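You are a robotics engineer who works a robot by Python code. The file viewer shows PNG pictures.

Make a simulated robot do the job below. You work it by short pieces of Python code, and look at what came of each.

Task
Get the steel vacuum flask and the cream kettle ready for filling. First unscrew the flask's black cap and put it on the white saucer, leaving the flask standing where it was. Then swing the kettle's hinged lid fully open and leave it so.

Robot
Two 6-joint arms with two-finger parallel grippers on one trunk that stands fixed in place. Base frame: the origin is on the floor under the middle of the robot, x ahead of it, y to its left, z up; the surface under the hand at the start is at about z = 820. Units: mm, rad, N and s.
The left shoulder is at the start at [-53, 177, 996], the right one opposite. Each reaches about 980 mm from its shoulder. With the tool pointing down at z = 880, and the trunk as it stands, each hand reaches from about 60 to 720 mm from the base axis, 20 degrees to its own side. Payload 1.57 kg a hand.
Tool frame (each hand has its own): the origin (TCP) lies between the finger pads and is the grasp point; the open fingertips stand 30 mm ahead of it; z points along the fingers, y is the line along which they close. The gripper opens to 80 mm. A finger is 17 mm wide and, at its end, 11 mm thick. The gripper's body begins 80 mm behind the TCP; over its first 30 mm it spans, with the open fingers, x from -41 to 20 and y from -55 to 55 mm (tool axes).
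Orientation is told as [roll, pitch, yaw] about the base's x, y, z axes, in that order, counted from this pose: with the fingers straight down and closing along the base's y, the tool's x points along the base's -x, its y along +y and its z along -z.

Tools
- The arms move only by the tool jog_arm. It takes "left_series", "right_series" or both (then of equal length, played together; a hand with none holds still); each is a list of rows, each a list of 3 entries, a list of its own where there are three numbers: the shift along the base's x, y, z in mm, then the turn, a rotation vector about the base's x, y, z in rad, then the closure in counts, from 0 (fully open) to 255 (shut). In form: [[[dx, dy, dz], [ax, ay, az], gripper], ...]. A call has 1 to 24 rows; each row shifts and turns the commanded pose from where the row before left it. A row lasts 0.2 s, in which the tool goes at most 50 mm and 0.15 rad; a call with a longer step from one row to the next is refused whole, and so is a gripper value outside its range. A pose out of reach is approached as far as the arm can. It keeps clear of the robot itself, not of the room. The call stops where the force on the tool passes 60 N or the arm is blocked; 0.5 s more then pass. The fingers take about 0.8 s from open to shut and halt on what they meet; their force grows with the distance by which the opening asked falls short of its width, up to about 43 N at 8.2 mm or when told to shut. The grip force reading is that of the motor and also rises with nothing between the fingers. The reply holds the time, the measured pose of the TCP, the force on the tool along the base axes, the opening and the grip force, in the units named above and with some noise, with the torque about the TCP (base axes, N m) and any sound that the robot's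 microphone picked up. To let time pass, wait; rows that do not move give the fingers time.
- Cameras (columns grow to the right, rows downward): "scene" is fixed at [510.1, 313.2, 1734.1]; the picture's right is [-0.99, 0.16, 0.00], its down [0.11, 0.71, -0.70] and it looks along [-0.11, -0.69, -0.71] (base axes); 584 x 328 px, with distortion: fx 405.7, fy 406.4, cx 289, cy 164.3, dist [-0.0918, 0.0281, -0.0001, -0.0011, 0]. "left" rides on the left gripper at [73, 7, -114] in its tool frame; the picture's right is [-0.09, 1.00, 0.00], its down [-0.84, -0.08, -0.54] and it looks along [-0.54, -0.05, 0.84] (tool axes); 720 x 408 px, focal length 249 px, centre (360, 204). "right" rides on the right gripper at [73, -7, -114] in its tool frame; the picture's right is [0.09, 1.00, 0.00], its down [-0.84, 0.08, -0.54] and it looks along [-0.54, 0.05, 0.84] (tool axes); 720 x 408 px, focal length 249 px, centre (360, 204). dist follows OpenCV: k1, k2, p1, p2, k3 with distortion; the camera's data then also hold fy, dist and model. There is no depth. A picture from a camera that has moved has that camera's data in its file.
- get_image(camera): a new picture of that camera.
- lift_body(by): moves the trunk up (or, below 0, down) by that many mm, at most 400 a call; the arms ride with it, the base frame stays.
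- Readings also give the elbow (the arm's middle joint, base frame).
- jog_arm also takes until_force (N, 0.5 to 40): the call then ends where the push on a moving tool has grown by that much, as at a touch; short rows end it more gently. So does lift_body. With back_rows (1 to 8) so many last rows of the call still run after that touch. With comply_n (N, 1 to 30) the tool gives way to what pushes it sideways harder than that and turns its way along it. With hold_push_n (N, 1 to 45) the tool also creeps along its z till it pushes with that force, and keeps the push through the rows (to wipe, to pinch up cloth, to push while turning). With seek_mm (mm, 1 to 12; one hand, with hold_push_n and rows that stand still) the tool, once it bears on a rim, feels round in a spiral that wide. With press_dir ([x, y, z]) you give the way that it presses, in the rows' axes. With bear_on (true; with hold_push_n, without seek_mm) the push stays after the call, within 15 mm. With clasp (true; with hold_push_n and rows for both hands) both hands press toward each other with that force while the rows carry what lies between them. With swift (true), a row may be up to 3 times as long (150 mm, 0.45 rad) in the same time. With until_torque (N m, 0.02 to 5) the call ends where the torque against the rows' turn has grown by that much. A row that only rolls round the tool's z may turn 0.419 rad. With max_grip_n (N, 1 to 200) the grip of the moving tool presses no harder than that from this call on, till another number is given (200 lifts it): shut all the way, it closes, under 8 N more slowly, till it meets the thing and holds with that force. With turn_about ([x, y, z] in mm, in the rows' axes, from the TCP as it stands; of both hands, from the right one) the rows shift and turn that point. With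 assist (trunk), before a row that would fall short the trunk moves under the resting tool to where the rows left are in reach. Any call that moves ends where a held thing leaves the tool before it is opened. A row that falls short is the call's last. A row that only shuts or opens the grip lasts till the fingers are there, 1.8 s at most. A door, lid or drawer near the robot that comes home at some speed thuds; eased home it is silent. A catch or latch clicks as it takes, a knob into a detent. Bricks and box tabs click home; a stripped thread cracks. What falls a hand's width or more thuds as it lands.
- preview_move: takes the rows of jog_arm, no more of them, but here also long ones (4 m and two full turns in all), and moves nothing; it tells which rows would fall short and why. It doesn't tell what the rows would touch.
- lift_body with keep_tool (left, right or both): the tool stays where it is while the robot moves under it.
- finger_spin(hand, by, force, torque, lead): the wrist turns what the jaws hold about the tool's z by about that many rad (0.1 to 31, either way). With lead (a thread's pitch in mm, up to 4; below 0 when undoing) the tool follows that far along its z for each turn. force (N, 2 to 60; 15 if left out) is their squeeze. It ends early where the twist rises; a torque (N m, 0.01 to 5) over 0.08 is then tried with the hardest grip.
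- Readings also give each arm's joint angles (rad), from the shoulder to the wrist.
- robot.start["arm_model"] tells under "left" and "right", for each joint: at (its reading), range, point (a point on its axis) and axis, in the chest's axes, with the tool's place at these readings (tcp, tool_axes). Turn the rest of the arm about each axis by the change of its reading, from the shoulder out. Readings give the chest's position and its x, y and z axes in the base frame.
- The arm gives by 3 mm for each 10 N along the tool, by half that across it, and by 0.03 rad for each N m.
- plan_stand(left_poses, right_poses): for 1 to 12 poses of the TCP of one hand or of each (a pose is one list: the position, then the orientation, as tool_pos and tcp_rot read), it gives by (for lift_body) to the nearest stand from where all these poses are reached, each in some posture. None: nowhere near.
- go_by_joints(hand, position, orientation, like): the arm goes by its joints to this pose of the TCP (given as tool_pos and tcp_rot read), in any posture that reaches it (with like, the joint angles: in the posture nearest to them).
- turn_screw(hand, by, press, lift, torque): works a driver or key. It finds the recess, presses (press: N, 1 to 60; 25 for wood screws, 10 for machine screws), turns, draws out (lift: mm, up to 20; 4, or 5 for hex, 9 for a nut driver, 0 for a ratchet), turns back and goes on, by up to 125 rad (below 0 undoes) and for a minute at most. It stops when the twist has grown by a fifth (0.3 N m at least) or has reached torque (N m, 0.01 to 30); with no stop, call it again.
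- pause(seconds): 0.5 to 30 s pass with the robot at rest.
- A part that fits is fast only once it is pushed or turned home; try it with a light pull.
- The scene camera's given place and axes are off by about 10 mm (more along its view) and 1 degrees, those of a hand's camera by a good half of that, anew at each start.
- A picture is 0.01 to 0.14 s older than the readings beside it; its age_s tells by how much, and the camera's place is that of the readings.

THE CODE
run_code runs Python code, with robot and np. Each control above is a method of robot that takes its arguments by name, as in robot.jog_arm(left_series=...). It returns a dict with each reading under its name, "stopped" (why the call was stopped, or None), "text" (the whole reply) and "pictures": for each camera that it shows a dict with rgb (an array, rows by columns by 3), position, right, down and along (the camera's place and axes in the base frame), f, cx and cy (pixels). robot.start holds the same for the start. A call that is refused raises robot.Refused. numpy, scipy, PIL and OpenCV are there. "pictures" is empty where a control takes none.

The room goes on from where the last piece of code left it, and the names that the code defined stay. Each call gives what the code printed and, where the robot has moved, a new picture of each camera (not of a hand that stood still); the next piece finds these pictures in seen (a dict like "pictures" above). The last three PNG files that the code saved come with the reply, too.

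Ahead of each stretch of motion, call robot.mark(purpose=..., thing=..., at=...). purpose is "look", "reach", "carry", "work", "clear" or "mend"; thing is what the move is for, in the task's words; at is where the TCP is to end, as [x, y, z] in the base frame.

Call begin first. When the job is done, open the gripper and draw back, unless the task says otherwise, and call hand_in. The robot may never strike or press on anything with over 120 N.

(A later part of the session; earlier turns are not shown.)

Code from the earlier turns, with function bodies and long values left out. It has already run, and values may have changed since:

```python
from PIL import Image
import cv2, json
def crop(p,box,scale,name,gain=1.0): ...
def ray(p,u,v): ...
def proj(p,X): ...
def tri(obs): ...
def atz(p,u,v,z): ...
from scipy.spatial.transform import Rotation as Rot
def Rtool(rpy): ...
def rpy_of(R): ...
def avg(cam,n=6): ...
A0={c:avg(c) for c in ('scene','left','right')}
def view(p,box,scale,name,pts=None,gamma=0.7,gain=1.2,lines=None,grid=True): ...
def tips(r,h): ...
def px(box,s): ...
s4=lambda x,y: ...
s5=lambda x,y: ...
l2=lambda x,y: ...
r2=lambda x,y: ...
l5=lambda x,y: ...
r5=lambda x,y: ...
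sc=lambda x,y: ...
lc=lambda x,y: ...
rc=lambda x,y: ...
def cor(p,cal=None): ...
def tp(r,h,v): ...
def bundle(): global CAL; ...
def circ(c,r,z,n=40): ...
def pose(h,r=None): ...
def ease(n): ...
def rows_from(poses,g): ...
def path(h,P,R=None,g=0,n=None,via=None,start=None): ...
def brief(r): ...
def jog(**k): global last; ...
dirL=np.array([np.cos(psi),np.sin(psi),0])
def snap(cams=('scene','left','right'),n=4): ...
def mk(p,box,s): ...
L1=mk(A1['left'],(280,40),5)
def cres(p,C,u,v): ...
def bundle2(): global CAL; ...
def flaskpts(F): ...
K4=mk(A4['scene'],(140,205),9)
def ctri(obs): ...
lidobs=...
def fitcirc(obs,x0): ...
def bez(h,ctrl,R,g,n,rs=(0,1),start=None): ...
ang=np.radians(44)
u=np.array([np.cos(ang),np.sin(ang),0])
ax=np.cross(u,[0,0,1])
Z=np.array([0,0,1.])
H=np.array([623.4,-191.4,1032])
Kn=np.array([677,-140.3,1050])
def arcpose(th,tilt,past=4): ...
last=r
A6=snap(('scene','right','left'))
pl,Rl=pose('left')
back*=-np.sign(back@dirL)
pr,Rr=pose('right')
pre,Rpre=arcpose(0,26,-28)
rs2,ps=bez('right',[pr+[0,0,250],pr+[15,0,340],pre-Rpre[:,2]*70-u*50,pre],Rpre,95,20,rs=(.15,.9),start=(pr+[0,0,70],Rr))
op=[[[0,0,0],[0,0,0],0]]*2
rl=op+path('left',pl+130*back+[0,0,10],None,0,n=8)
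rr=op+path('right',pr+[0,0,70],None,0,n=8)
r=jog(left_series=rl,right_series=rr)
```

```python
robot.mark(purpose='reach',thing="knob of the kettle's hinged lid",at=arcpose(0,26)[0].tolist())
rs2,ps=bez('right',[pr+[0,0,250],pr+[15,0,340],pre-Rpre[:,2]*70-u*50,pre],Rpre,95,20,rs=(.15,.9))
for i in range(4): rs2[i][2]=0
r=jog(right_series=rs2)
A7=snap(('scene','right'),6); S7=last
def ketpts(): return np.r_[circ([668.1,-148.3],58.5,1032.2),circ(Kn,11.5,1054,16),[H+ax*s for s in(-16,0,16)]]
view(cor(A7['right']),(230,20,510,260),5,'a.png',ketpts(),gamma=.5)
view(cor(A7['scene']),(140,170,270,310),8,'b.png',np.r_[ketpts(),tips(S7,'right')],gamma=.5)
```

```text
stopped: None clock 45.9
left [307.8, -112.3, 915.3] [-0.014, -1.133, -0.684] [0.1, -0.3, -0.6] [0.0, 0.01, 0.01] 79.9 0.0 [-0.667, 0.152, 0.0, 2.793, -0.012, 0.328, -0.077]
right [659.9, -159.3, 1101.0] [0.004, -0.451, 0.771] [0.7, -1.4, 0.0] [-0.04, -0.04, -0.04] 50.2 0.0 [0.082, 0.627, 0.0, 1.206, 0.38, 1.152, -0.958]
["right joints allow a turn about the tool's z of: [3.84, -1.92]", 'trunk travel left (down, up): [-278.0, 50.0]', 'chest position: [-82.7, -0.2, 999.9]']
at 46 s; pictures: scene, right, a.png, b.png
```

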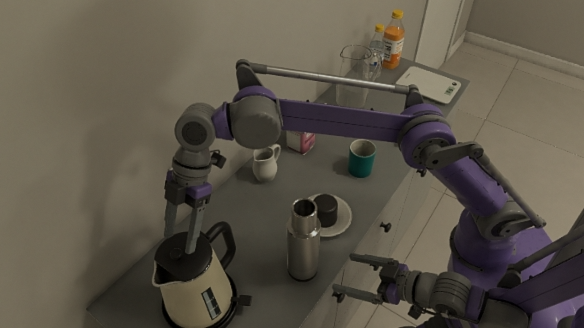

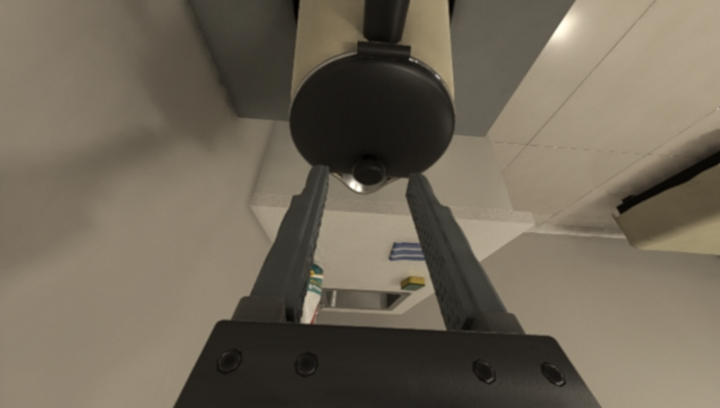

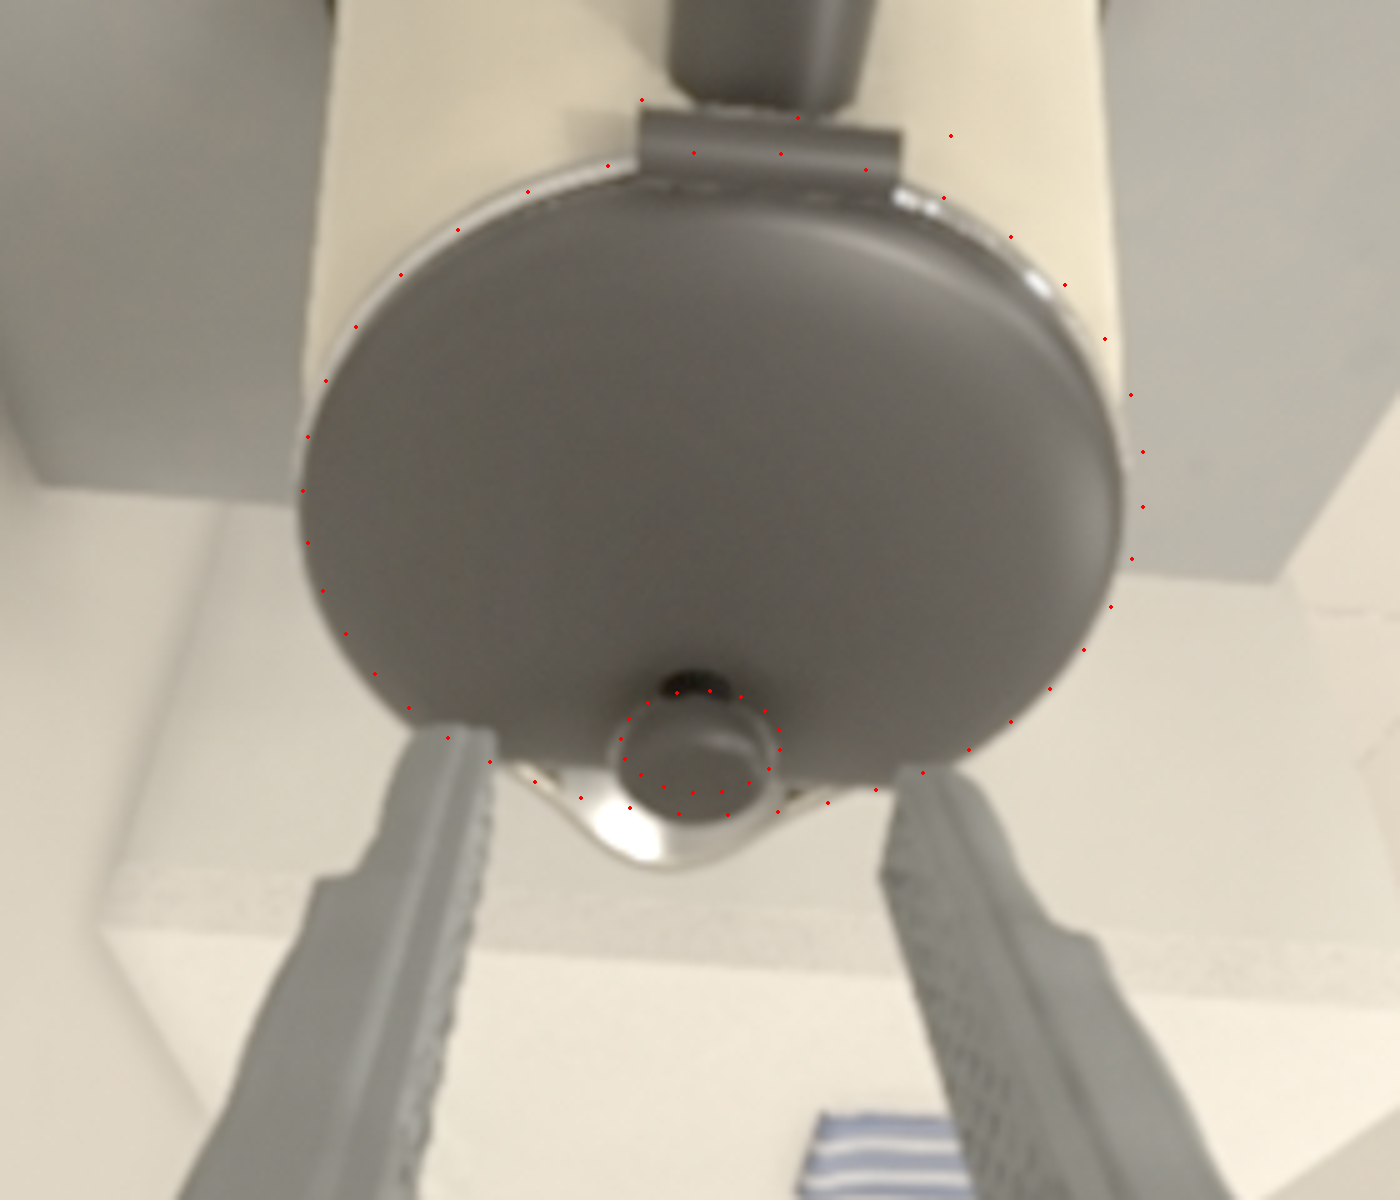

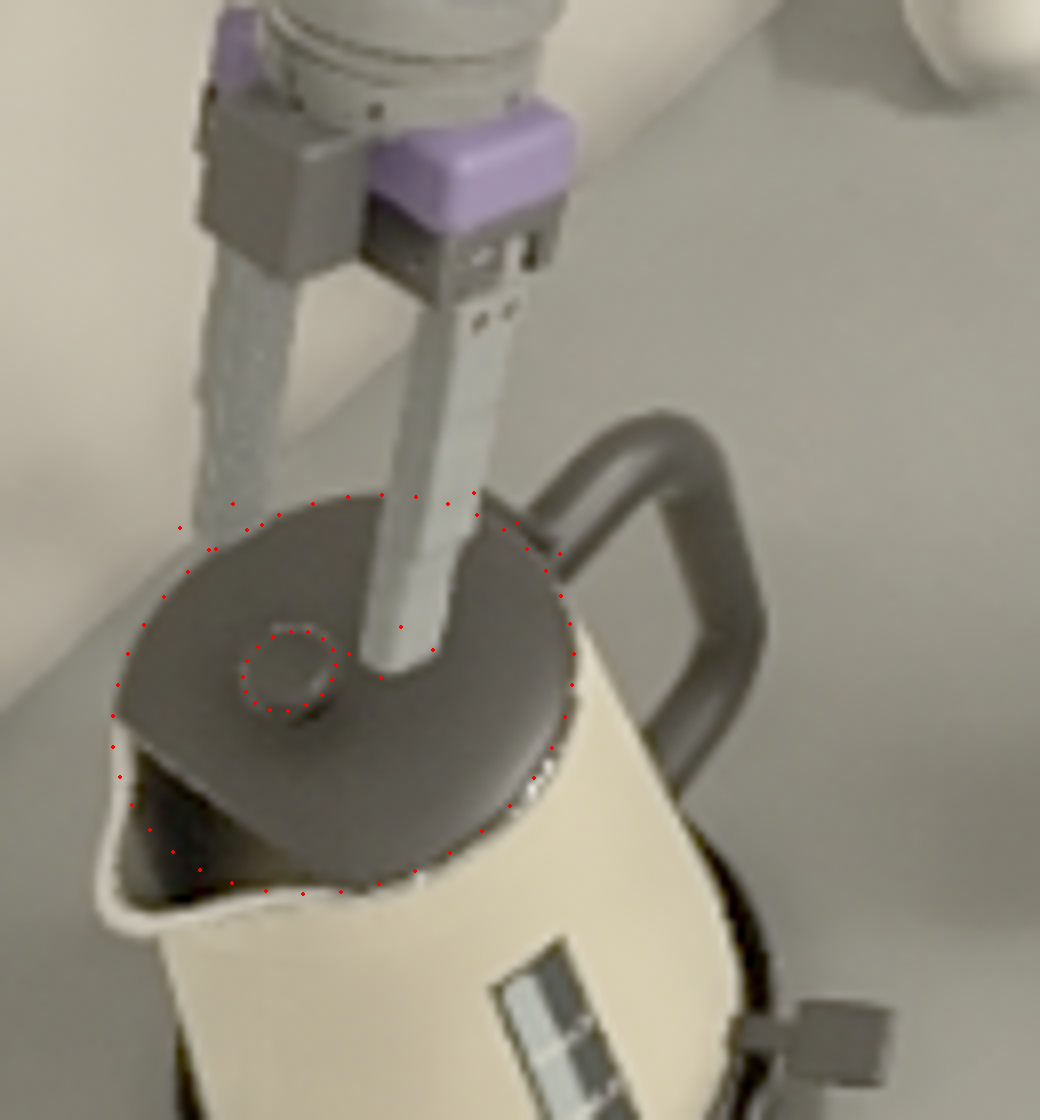

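```python
R7=mk(A7['right'],(230,20),5);C7=mk(A7['scene'],(140,170),8)
h1=ctri([K4(532,240),R7(639,140)]);h2=ctri([K4(640,333),R7(901,160)])
print(h1,h2,(h1[0]+h2[0])/2)
print('knobtop',ctri([K4(323,434),R7(690,778)]),ctri([K4(323,434),R7(690,778),lc(677,986),rc(596,1077)]))
print('knobmid',ctri([K4(325,441),R7(691,758)]))
print('stem foot',ctri([K4(343,468),R7(696,692)]))
print('spout',ctri([K4(125,727),R7(668,870)]))
print(fitcirc(lidobs[:15]+[R7(297,510),R7(1124,510),R7(400,300),R7(540,205),R7(1030,290),R7(930,218),R7(360,670),R7(1060,680)],[668,-148,1032,58]))
for z in (1030,1033):
    a,b=[atz(cor(A7['right']),*R7(*q)[1:],z) for q in((640,108),(903,132))]; print(a,b,np.degrees(np.arctan2(*(b-a)[[1,0]]))-90)
    a,b=[atz(cor(A7['right']),*R7(*q)[1:],z) for q in((770,150),(668,870))]; print(a,b,np.degrees(np.arctan2(*(b-a)[[1,0]])))
print(proj(cor(A7['right']),tips(S7,'right')).round(1).tolist(),R7(497,728)[1:],R7(900,766)[1:],R7(878,875)[1:])
view(cor(A7['right']),(335,135,405,205),14,'a.png',gamma=.45,gain=1.7)
view(cor(A0['scene']),(160,236,196,272),24,'b.png',gamma=.6,gain=2.6)
```

```text
(array([ 635.3, -201.1, 1034.8]), [1.0, 1.0]) (array([ 615. , -177.9, 1025.3]), [3.8, 3.8]) [ 625.15 -189.5  1030.05]
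knobtop (array([ 677.9, -139.7, 1058.4]), [1.3, 1.3]) (array([ 677.4, -140. , 1056.2]), [0.4, 3.0, 0.6, 2.3])
knobmid (array([ 677.9, -139.9, 1055. ]), [1.1, 1.1])
stem foot (array([ 676.7, -140.2, 1043.2]), [1.3, 1.3])
spout (array([ 724.9,  -90.9, 1029.5]), [0.7, 0.7])
(array([ 670. , -147.5, 1032.7,   58.2]), array([-0.8, -0.5,  1. ,  1.2, -0.8, -1.4, -0.8, -0.9, -0.1, -0.4, -0.1,
       -0.2, -0.5, -0.4,  0.4, -0.8,  1.2,  1.2, -0.5,  0.7, -0.4, -0.2,
       -0.5]))
[ 635.9 -201.8 1030. ] [ 616.3 -182.4 1030. ] 45.29382193465074
[ 628.  -189.8 1030. ] [ 725.2  -91.4 1030. ] 45.35150343987335
[ 634.9 -202.8 1033. ] [ 615.7 -183.8 1033. ] 45.29997516230381
[ 627.2 -191.1 1033. ] [ 722.3  -94.8 1033. ] 45.35921648155051
[[329.2, 188.9], [312.1, 187.5], [330.0, 164.7], [311.9, 163.1], [405.6, 194.9], [422.0, 196.2], [410.8, 171.5], [428.2, 173.0]] (329.0, 165.2) (409.6, 172.8) (405.2, 194.6)
at 46 s; pictures: a.png, b.png
```

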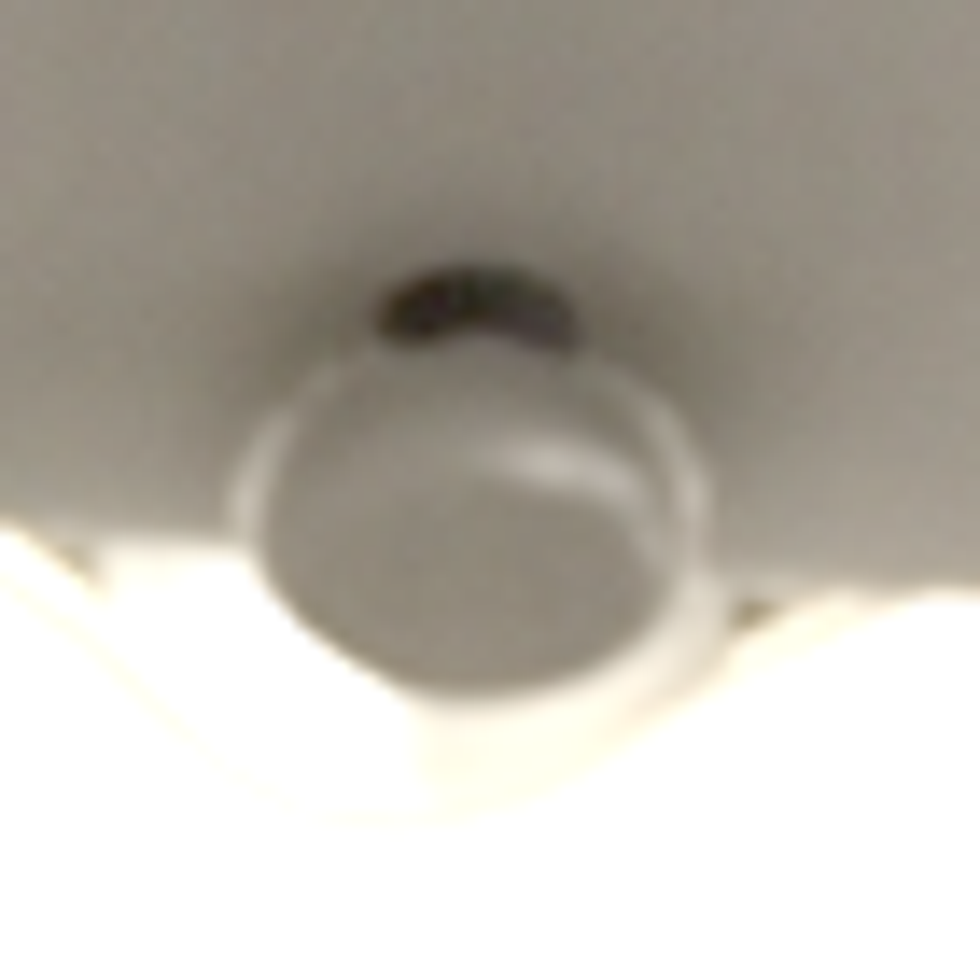

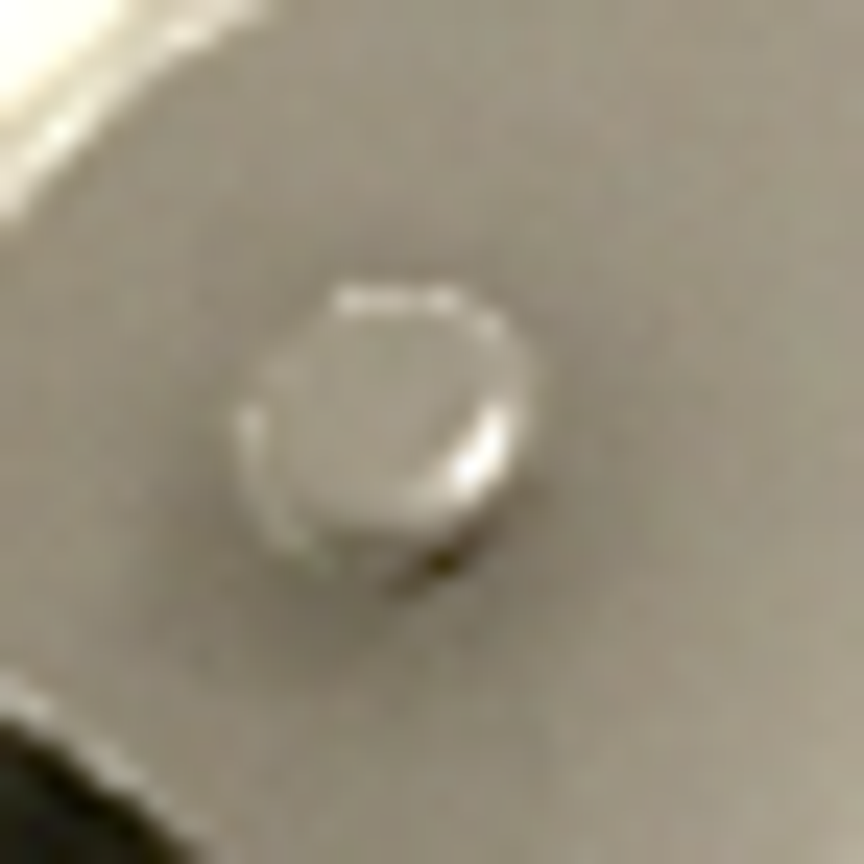

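```python
ang=np.radians(45.3); u=np.array([np.cos(ang),np.sin(ang),0]); ax=np.cross(u,Z)
H=np.array([627.1,-191.0,1032]); Kn=np.array([677.7,-139.9,1054.5])
gK,RK=arcpose(0,26,7)
robot.mark(purpose='reach',thing="knob of the kettle's hinged lid",at=gK.tolist())
r=jog(right_series=path('right',gK,RK,135,n=8),until_force=3)
print(gK.round(1))
if r['stopped'] is None and np.linalg.norm(pose('right')[0]-gK)<2.5:
    r=jog(right_series=[[[0,0,0],[0,0,0],255]]*3,max_grip_n=16)
A8=snap(('scene','right'),4); S8=last
view(cor(A8['right']),(230,0,510,240),4,'a.png',ketpts(),gamma=.5)
view(cor(A8['scene']),(140,170,270,310),7,'b.png',gamma=.5)
```

```text
stopped: None clock 47.9
left [307.7, -112.4, 915.3] [-0.014, -1.133, -0.684] [0.2, 0.4, -0.3] [0.0, 0.02, 0.01] 79.9 0.0 [-0.667, 0.152, 0.0, 2.793, -0.01, 0.328, -0.077]
right [670.1, -146.1, 1077.2] [-0.005, -0.455, 0.79] [-0.1, 0.5, 0.1] [-0.03, 0.0, -0.02] 38.2 0.1 [0.061, 0.648, 0.0, 1.272, 0.377, 1.143, -0.958]
["right joints allow a turn about the tool's z of: [3.84, -1.92]", 'trunk travel left (down, up): [-278.0, 50.0]', 'chest position: [-82.8, -0.2, 999.9]']
[ 670.6 -147.1 1075.2]
stopped: None clock 50.2
left [307.7, -112.4, 915.3] [-0.014, -1.133, -0.684] [-0.3, 0.3, 0.1] [0.01, 0.01, 0.01] 79.9 0.1 [-0.667, 0.152, 0.0, 2.793, -0.01, 0.328, -0.077]
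right [670.4, -146.5, 1077.3] [0.003, -0.458, 0.788] [-0.9, -0.5, 0.4] [0.01, 0.02, -0.02] 23.2 12.4 [0.063, 0.653, 0.0, 1.269, 0.384, 1.148, -0.96]
["right joints allow a turn about the tool's z of: [3.84, -1.92]", 'trunk travel left (down, up): [-278.0, 50.0]', 'chest position: [-82.8, -0.2, 999.9]']
at 50 s; pictures: scene, right, a.png, b.png
```

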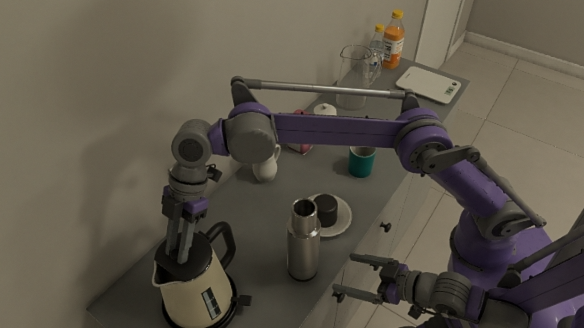

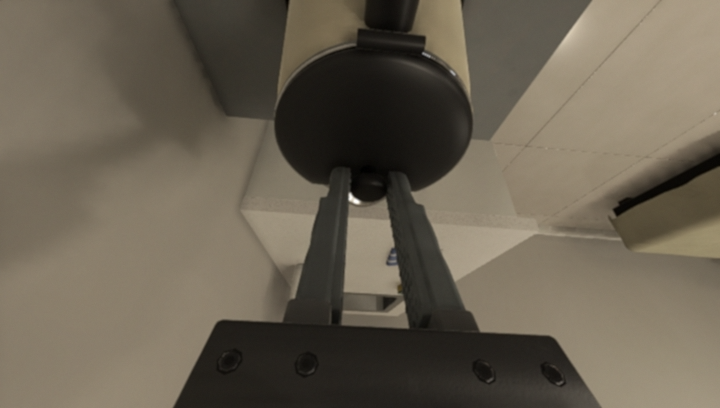

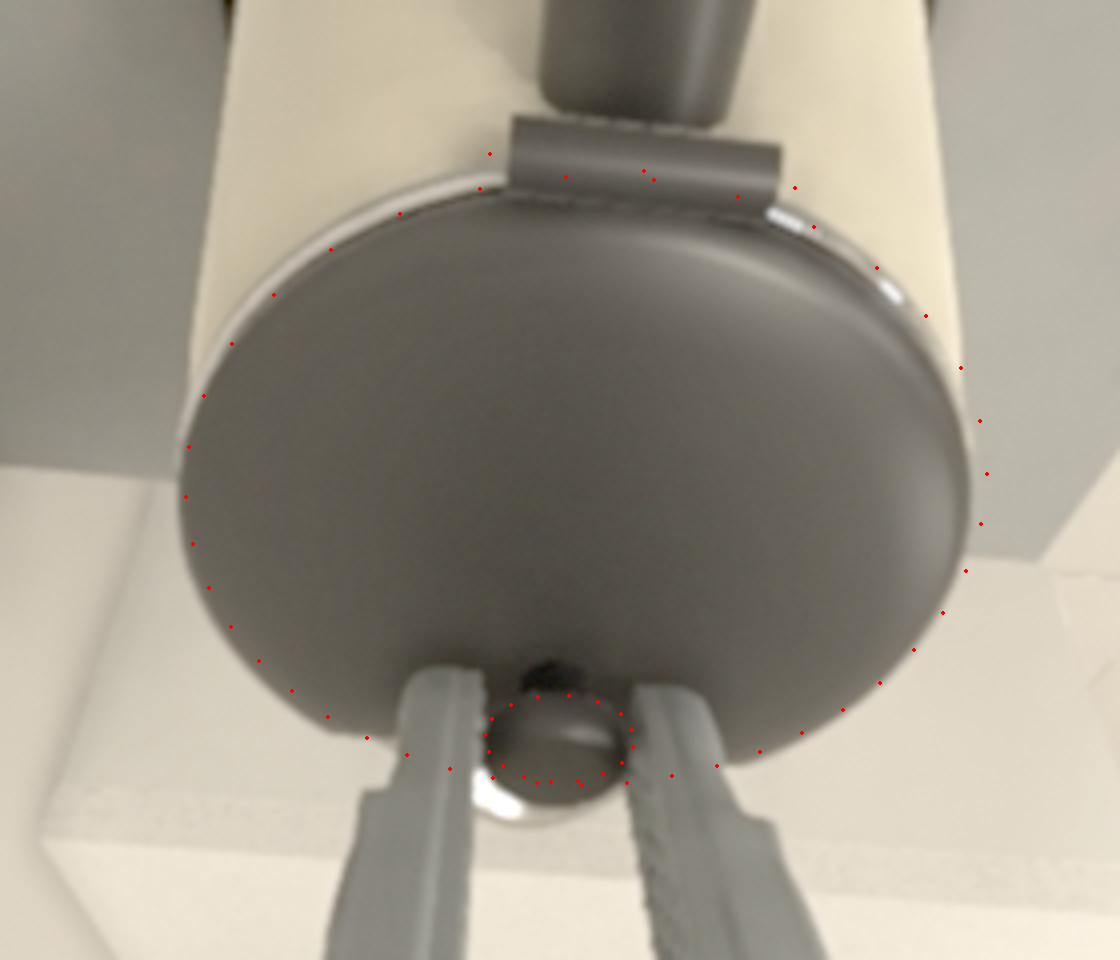

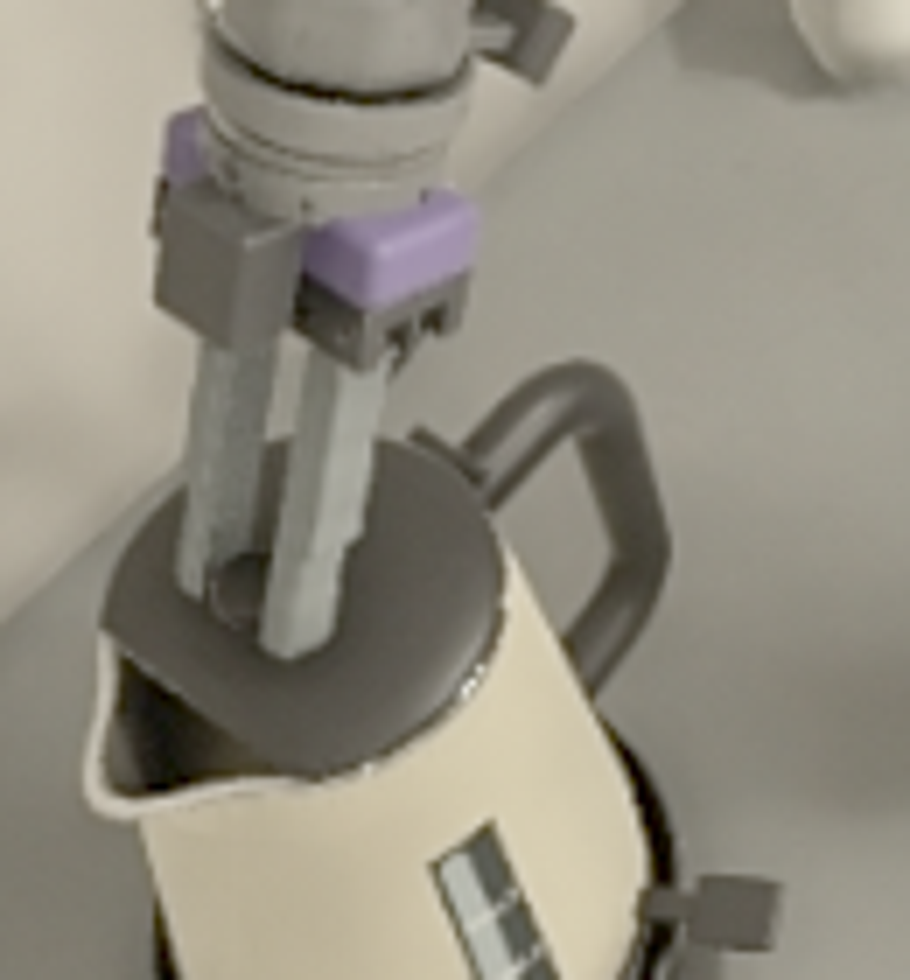

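```python
H=np.array([626.5,-191.6,1032])
pg,Rg=pose('right'); kt=Rg.T@(Kn-pg); print('knob in tool',kt.round(1))
def swing(th,tl=None):
    tl=th if tl is None else tl
    k=H+Rot.from_rotvec(ax*np.radians(th)).apply(Kn-H); R=Rot.from_rotvec(ax*np.radians(tl)).as_matrix()@Rg
    return k-R@kt,R
print(robot.preview_move(right_series=rows_from([swing(t) for t in np.linspace(0,110,23)],255))['text'])
rs=rows_from([swing(t) for t in 60*ease(20)],255)
pv=robot.preview_move(right_series=rs)['text'];print(pv)
robot.mark(purpose='work',thing="swing the kettle's hinged lid open",at=swing(60)[0].tolist())
if 'every row' in pv:
    r=jog(right_series=rs+[[[0,0,0],[0,0,0],255]]*3,until_force=7)
A9=snap(('scene','right','left'),4); S9=last
def lidpts(th):
    P=np.r_[circ([670,-147.5],58.2,1032.7),circ(Kn,12,1054.5,16)]
    return np.r_[H+Rot.from_rotvec(ax*np.radians(th)).apply(P-H),[H+ax*s for s in(-14,0,14)],[[724.9,-90.9,1029.5]]]
view(cor(A9['right']),(200,0,540,260),4,'a.png',lidpts(60),gamma=.5)
view(cor(A9['scene']),(130,170,290,328),7,'b.png',lidpts(60),gamma=.5)
```

```text
knob in tool [ 1.3 -0.6 24.8]
every row is in reach
every row is in reach
stopped: stopped in row 18 (right hand): the force on the tool changed by as much as was asked; the commanded pose now lies on the row's line, as far along as the tool got clock 54.3
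left [307.5, -112.2, 915.3] [-0.014, -1.133, -0.684] [1.0, 0.3, 0.0] [0.01, 0.03, -0.02] 79.9 0.0 [-0.667, 0.152, 0.0, 2.793, -0.01, 0.328, -0.077]
right [627.0, -190.0, 1111.2] [0.024, -1.392, 0.769] [1.2, 0.8, 4.3] [0.11, -0.13, 0.02] 23.2 12.9 [0.321, 0.374, 0.0, 1.868, 1.48, 1.101, -1.625]
["right joints allow a turn about the tool's z of: [4.538, -1.396]", 'trunk travel left (down, up): [-278.0, 50.0]', 'chest position: [-83.0, 0.0, 999.8]', "stopped in row 18 (right hand): the force on the tool changed by as much as was asked; the commanded pose now lies on the row's line, as far along as the tool got"]
at 54 s; pictures: scene, right, a.png, b.png
```

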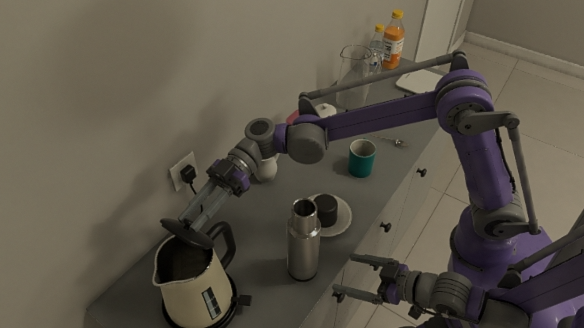

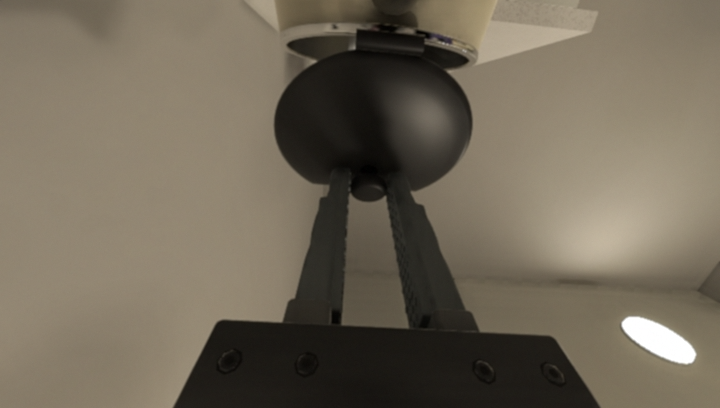

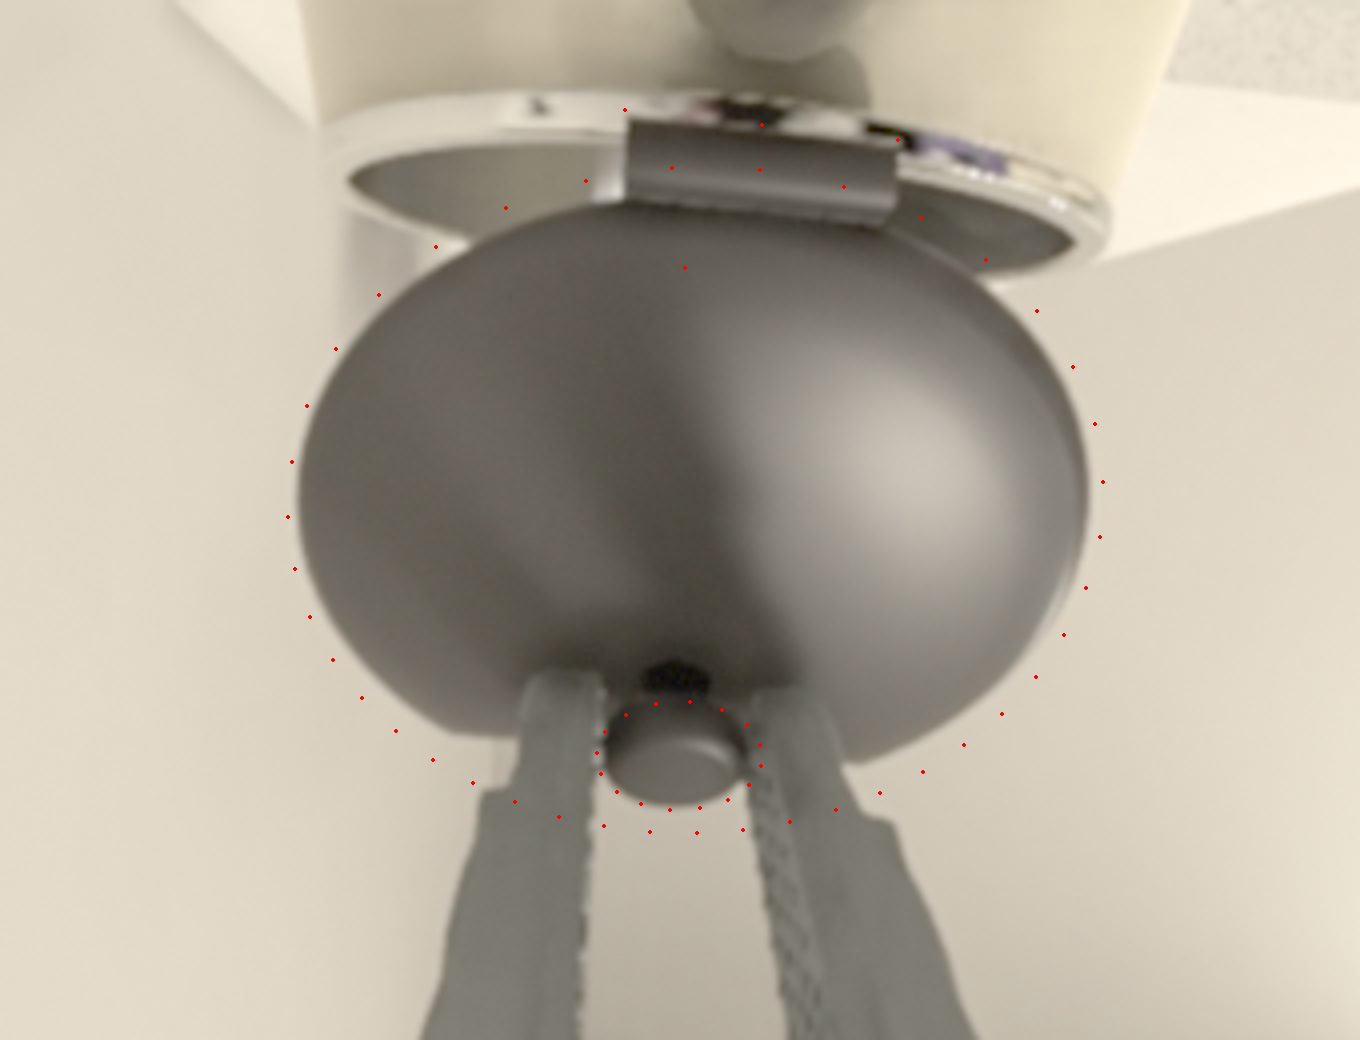

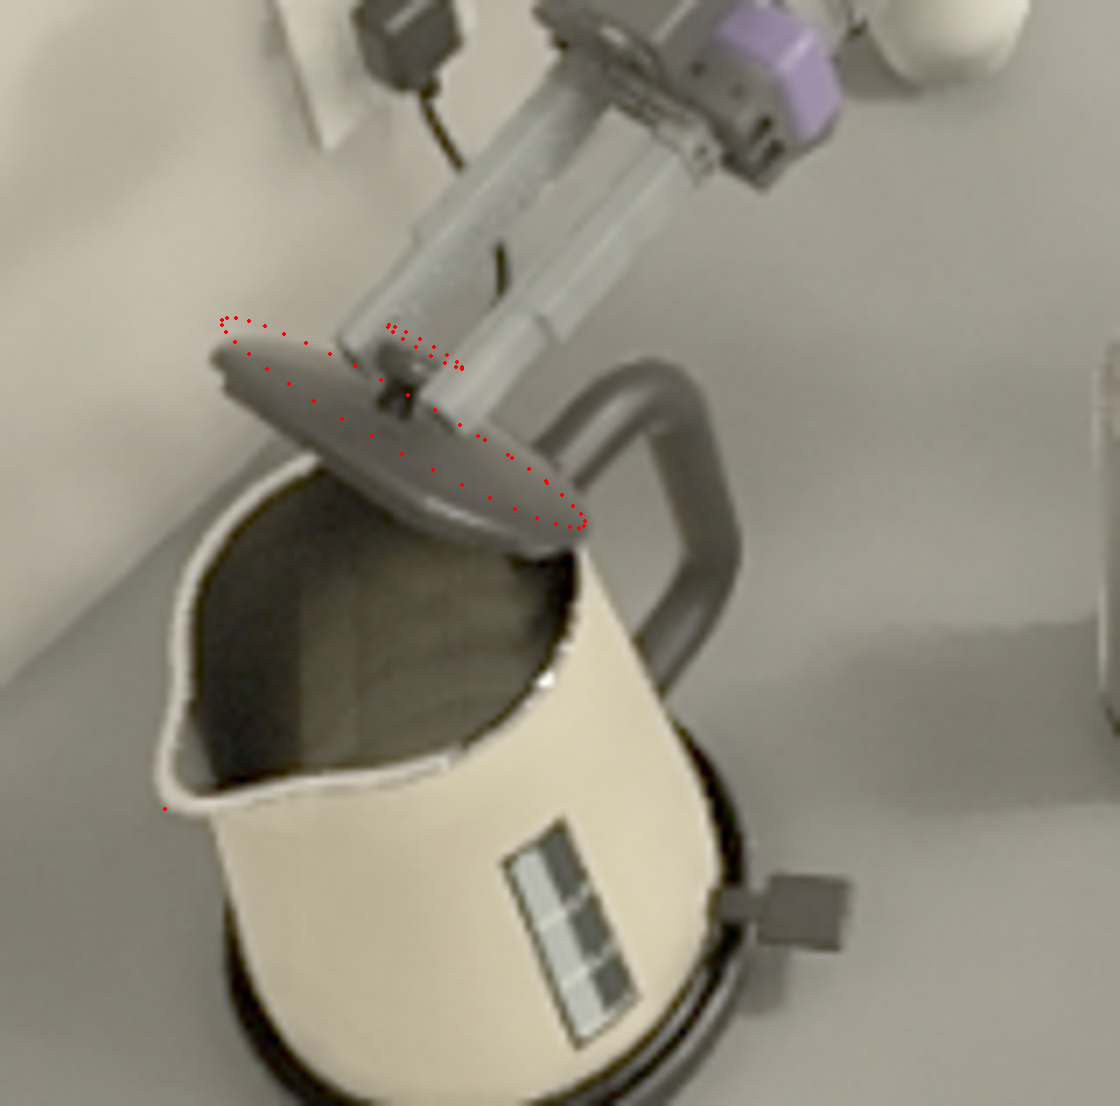

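```python
def state():
    p,R=pose('right'); w=Rot.from_matrix(R@Rg.T).as_rotvec(); th=np.degrees(w@ax)
    k=p+R@kt; d=k-H; B=np.array([u,ax,Z])
    print('tool turn',th.round(1),'off-axis',(B@w).round(3),'knob (u,a,z)',(B@d).round(1),'radius',np.hypot(d@u,d@Z).round(1),'angle',(np.degrees(np.arctan2(d@Z,d@u)-np.arctan2((Kn-H)@Z,(Kn-H)@u))).round(1),'r0',np.hypot((Kn-H)@u,(Kn-H)@Z).round(1),'a0',((Kn-H)@ax).round(1))
    print('pose-plan',(B@(p-swing(th)[0])).round(1),'F(u,a,z)',(B@last['right_ft_force']).round(1),'M',(B@last['right_moment']).round(2))
    return th
th=state()
def shift(a,b,box):
    g=lambda p:cv2.cvtColor(p['rgb'].astype(np.float32),cv2.COLOR_RGB2GRAY)[box[1]:box[3],box[0]:box[2]]
    M=np.eye(2,3,dtype=np.float32); c,M=cv2.findTransformECC(g(a),g(b),M,cv2.MOTION_TRANSLATION,(3,100,1e-6),None,1); return M[:,2].round(2),round(c,3)
print('gauge',shift(A0['scene'],A9['scene'],(196,282,228,322)),'handle',shift(A0['scene'],A9['scene'],(218,218,242,256)),'switch',shift(A0['scene'],A9['scene'],(236,290,256,310)))
```

```text
tool turn 53.5 off-axis [ 0.002  0.934 -0.   ] knob (u,a,z) [25.7 -0.2 73.5] radius 77.9 angle 53.6 r0 76.2 a0 0.0
pose-plan [ 0.5 -0.3  1.7] F(u,a,z) [1.4 0.3 4.3] M [-0.02  0.17  0.02]
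gauge (array([ 0.28, -0.32], dtype=float32), 0.957) handle (array([ 0.2 , -0.12], dtype=float32), 0.983) switch (array([-0.02, -0.15], dtype=float32), 0.989)
at 54 s; pictures: none, as the robot has not moved
```

```python
def inplane(p,x,y):
    o,d=ray(cor(p),x,y); X=o+d*((H-o)@ax)/(d@ax); return np.array([(X-H)@u,(X-H)@Z]).round(0)
print('handle',[inplane(*L1(*q)).tolist() for q in((673,630),(700,900),(745,995),(820,1020))])
print('handle',[inplane(*K4(*q)).tolist() for q in((760,160),(835,390))])
H=H-1.4*u+1.35*Z
for t in (54,80,90,100,110):
    p,R=swing(t); c=p+R@[73,-7,-114]-H; print(t,'cam',round(c@u),round(c@Z),'wrist',(p-220*R[:,2]).round())
ts=th+(82-th)*ease(12)
ps=[swing(t) for t in ts]; rs=rows_from(ps,255)
for i in range(2): rs[i][0][2]+=.35
r=jog(right_series=rs+[[[0,0,0],[0,0,0],255]]*3,until_force=5)
th=state()
A10=snap(('scene','right'),4); S10=last
print('gauge',shift(A0['scene'],A10['scene'],(196,282,228,322)))
view(cor(A10['scene']),(130,130,370,328),5,'b.png',lidpts(th),gamma=.5)
```

```text
handle [[-76.0, -131.0], [-72.0, -48.0], [-60.0, -17.0], [-37.0, -7.0]]
handle [[-63.0, -25.0], [-71.0, -139.0]]
54 cam -122 25 wrist [ 475. -345. 1149.]
80 cam -121 -31 wrist [ 454. -365. 1043.]
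90 cam -114 -52 wrist [ 456. -364. 1000.]
100 cam -103 -71 wrist [ 462. -357.  959.]
110 cam -89 -87 wrist [ 474. -346.  920.]
stopped: None clock 57.5
left [307.5, -112.2, 915.3] [-0.014, -1.133, -0.684] [0.0, -0.5, -0.3] [-0.03, 0.01, -0.01] 79.9 0.1 [-0.667, 0.152, 0.0, 2.793, -0.01, 0.328, -0.077]
right [601.2, -216.0, 1105.1] [-3.136, -1.254, -2.356] [0.7, 1.2, 3.1] [0.09, -0.02, 0.02] 23.2 13.2 [0.363, 0.534, 0.0, 2.197, 2.012, 1.229, -1.838]
["right joints allow a turn about the tool's z of: [4.712, -1.047]", 'trunk travel left (down, up): [-278.0, 50.0]', 'chest position: [-83.0, 0.0, 999.9]']
tool turn 81.9 off-axis [-0.004  1.43   0.001] knob (u,a,z) [-9.8 -0.2 78.3] radius 78.9 angle 81.2 r0 77.1 a0 0.0
pose-plan [ 0.7 -0.3  1.9] F(u,a,z) [ 1.3 -0.3  3.1] M [0.05 0.08 0.02]
gauge (array([ 0.35, -0.39], dtype=float32), 0.942)
at 58 s; pictures: scene, right, b.png
```

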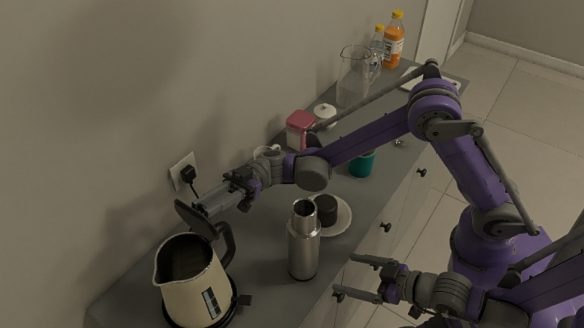

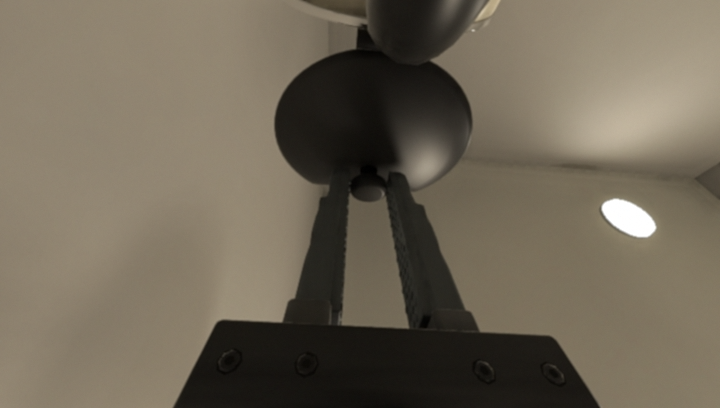

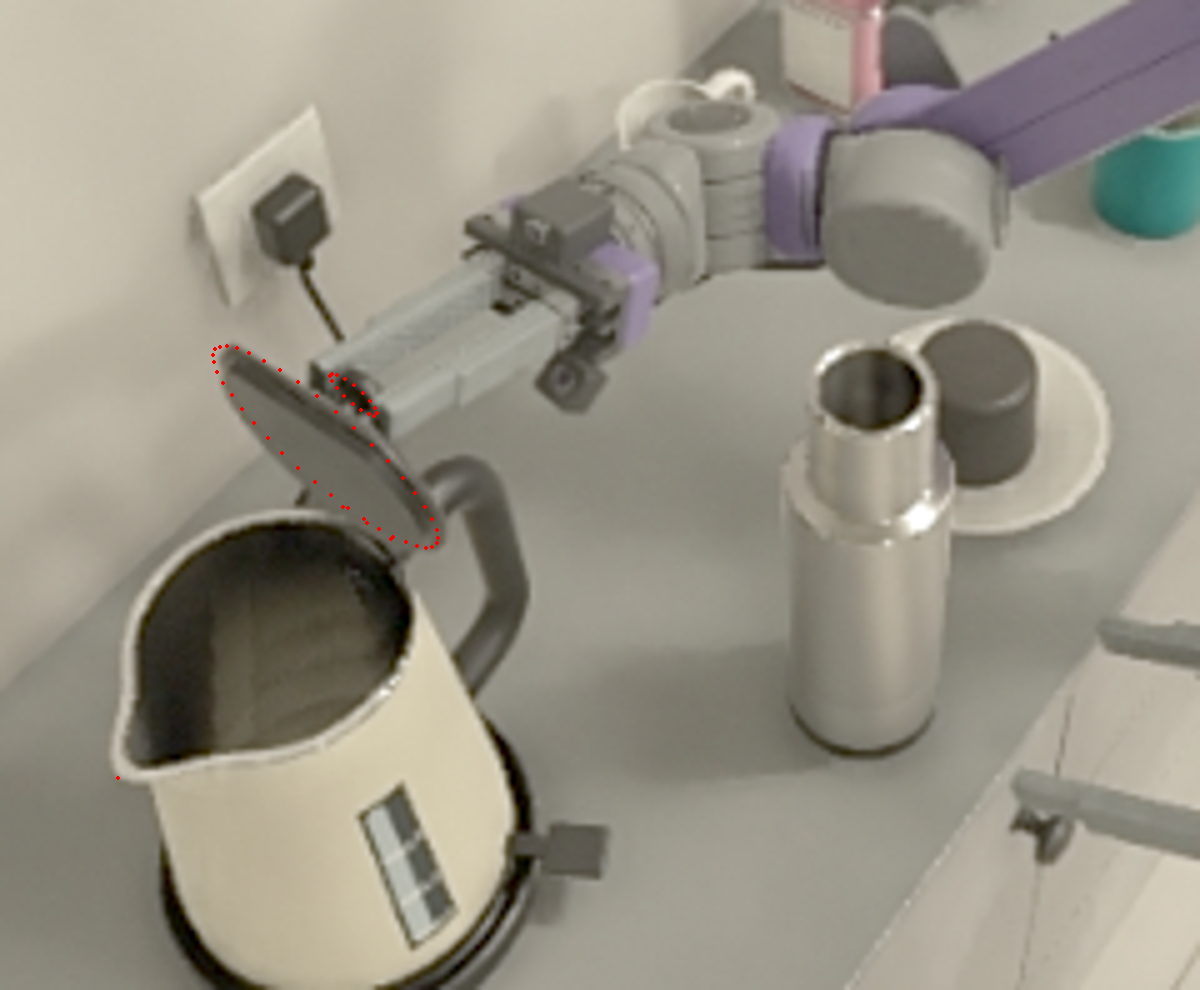

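```python
p,R=pose('right'); k0=p+R@kt; H2=H-0.6*u+1.2*Z
ps=[(H2+Rot.from_rotvec(ax*np.radians(t)).apply(k0-H2)-R@kt,R) for t in np.linspace(0,36,25)]
rs=rows_from(ps,255)
robot.mark(purpose='work',thing="swing the kettle's hinged lid on to its stop",at=ps[-1][0].tolist())
r=jog(right_series=rs,until_force=3)
state()
A11=snap(('scene','right'),4); S11=last
def lidangle():
    p,R=pose('right'); d=p+R@kt-H2; d0=k0-H2
    return 81.9+np.degrees(np.arctan2(d@Z,d@u)-np.arctan2(d0@Z,d0@u))
th=lidangle(); print(th)
print('gauge',shift(A0['scene'],A11['scene'],(196,282,228,322)),'spout',shift(A10['scene'],A11['scene'],(148,262,190,295)))
view(cor(A11['scene']),(130,130,370,328),5,'b.png',lidpts(th),gamma=.5)
```

```text
stopped: stopped in row 4 (right hand): the force on the tool changed by as much as was asked; the commanded pose now lies on the row's line, as far along as the tool got clock 58.8
left [307.5, -112.2, 915.3] [-0.014, -1.133, -0.684] [0.0, -0.2, -0.2] [-0.02, 0.01, 0.01] 79.9 0.0 [-0.667, 0.152, 0.0, 2.793, -0.01, 0.328, -0.077]
right [598.2, -218.0, 1103.5] [-3.134, -1.25, -2.357] [0.7, 0.6, 3.3] [0.03, -0.05, 0.01] 23.2 13.0 [0.368, 0.534, 0.0, 2.201, 2.016, 1.236, -1.838]
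["right joints allow a turn about the tool's z of: [4.712, -1.047]", 'trunk travel left (down, up): [-278.0, 50.0]', 'chest position: [-83.0, 0.0, 999.8]', "stopped in row 4 (right hand): the force on the tool changed by as much as was asked; the commanded pose now lies on the row's line, as far along as the tool got"]
tool turn 82.1 off-axis [-0.004  1.434  0.002] knob (u,a,z) [-13.3  -1.   76.8] radius 77.9 angle 83.9 r0 77.1 a0 0.0
pose-plan [-2.5 -1.   0.4] F(u,a,z) [0.9 0.1 3.3] M [-0.01  0.06  0.01]
84.67525603097097
gauge (array([ 0.59, -1.  ], dtype=float32), 0.98) spout (array([ 0.62, -1.37], dtype=float32), 0.989)
at 59 s; pictures: scene, b.png
```

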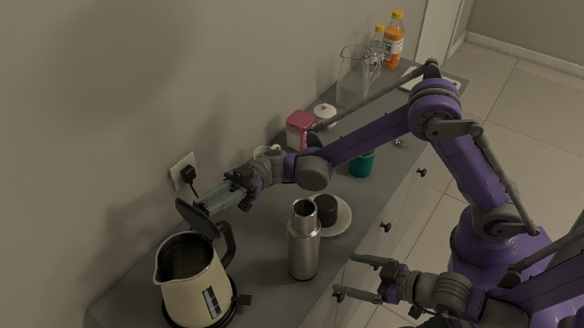

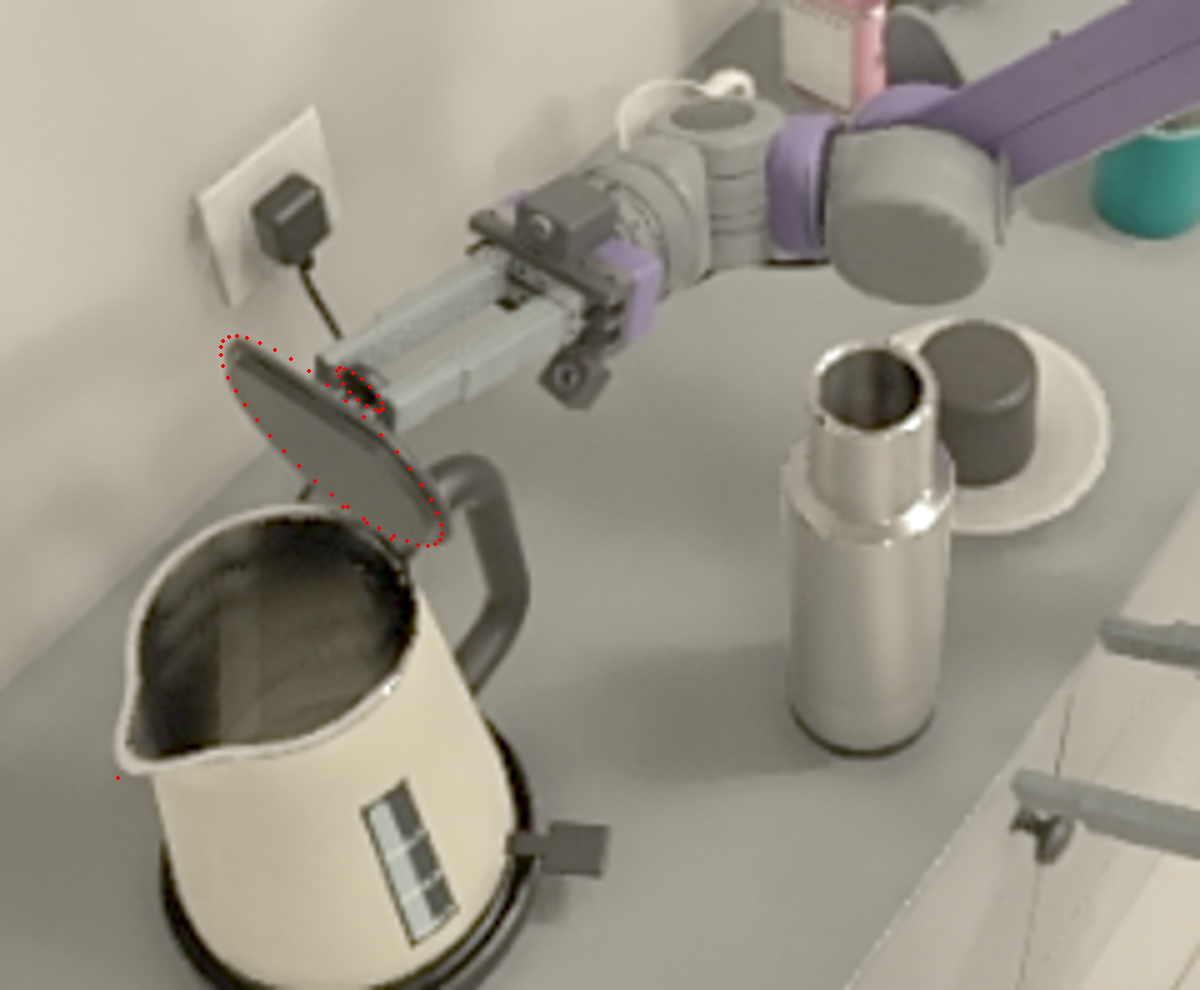

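```python
def wrench(n=3):
    global last
    Fs=[];Ms=[]
    for i in range(n):
        r=robot.pause(seconds=0.5); Fs.append(r['right_ft_force']);Ms.append(r['right_moment'])
    last=r; F=np.mean(Fs,0);M=np.mean(Ms,0); p,R=pose('right')
    print(Fs,Ms); print('F u,a,z',(np.array([u,ax,Z])@F).round(2),'M hinge',((M+np.cross(p-H2,F)/1000)@ax).round(3),'M knob',((M+np.cross(-R@kt,F)/1000)@ax).round(3))
wrench(2)
for nm,a,b in(('9-10',A9,A10),('10-11',A10,A11)):
    print(nm,'lid edge top-left',shift(a['right'],b['right'],(268,75,300,135)),'lid corner',shift(a['right'],b['right'],(285,160,325,192)),'knob',shift(a['right'],b['right'],(352,180,386,208)))
a=view(A10['right'],(250,0,510,220),4,None,gamma=.5);b=view(A11['right'],(250,0,510,220),4,None,gamma=.5)
im=Image.merge('RGB',(a.convert('L'),b.convert('L'),b.convert('L')));im.save('a.png')
a=view(A10['scene'],(140,180,270,328),7,None,gamma=.5);b=view(A11['scene'],(140,180,270,328),7,None,gamma=.5)
im=Image.merge('RGB',(a.convert('L'),b.convert('L'),b.convert('L')));im.save('b.png')
A11.update(snap(('left',)))
view(A11['left'],(400,80,600,330),4,'c.png',gamma=.6)
```

```text
[[2.2, 0.3, 4.0], [1.5, 1.7, 3.6]] [[-0.08, -0.12, 0.0], [-0.02, -0.12, -0.03]]
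F u,a,z [2.01 0.61 3.8 ] M hinge -0.227 M knob -0.029
9-10 lid edge top-left (array([0.26, 0.37], dtype=float32), 0.994) lid corner (array([-0.  ,  0.02], dtype=float32), 0.993) knob (array([-0.82, -0.2 ], dtype=float32), 0.933)
10-11 lid edge top-left (array([ 0.19, -0.06], dtype=float32), 0.999) lid corner (array([0.02, 0.24], dtype=float32), 0.994) knob (array([-0.02,  0.05], dtype=float32), 1.0)
at 60 s; pictures: scene, a.png, b.png, c.png
```

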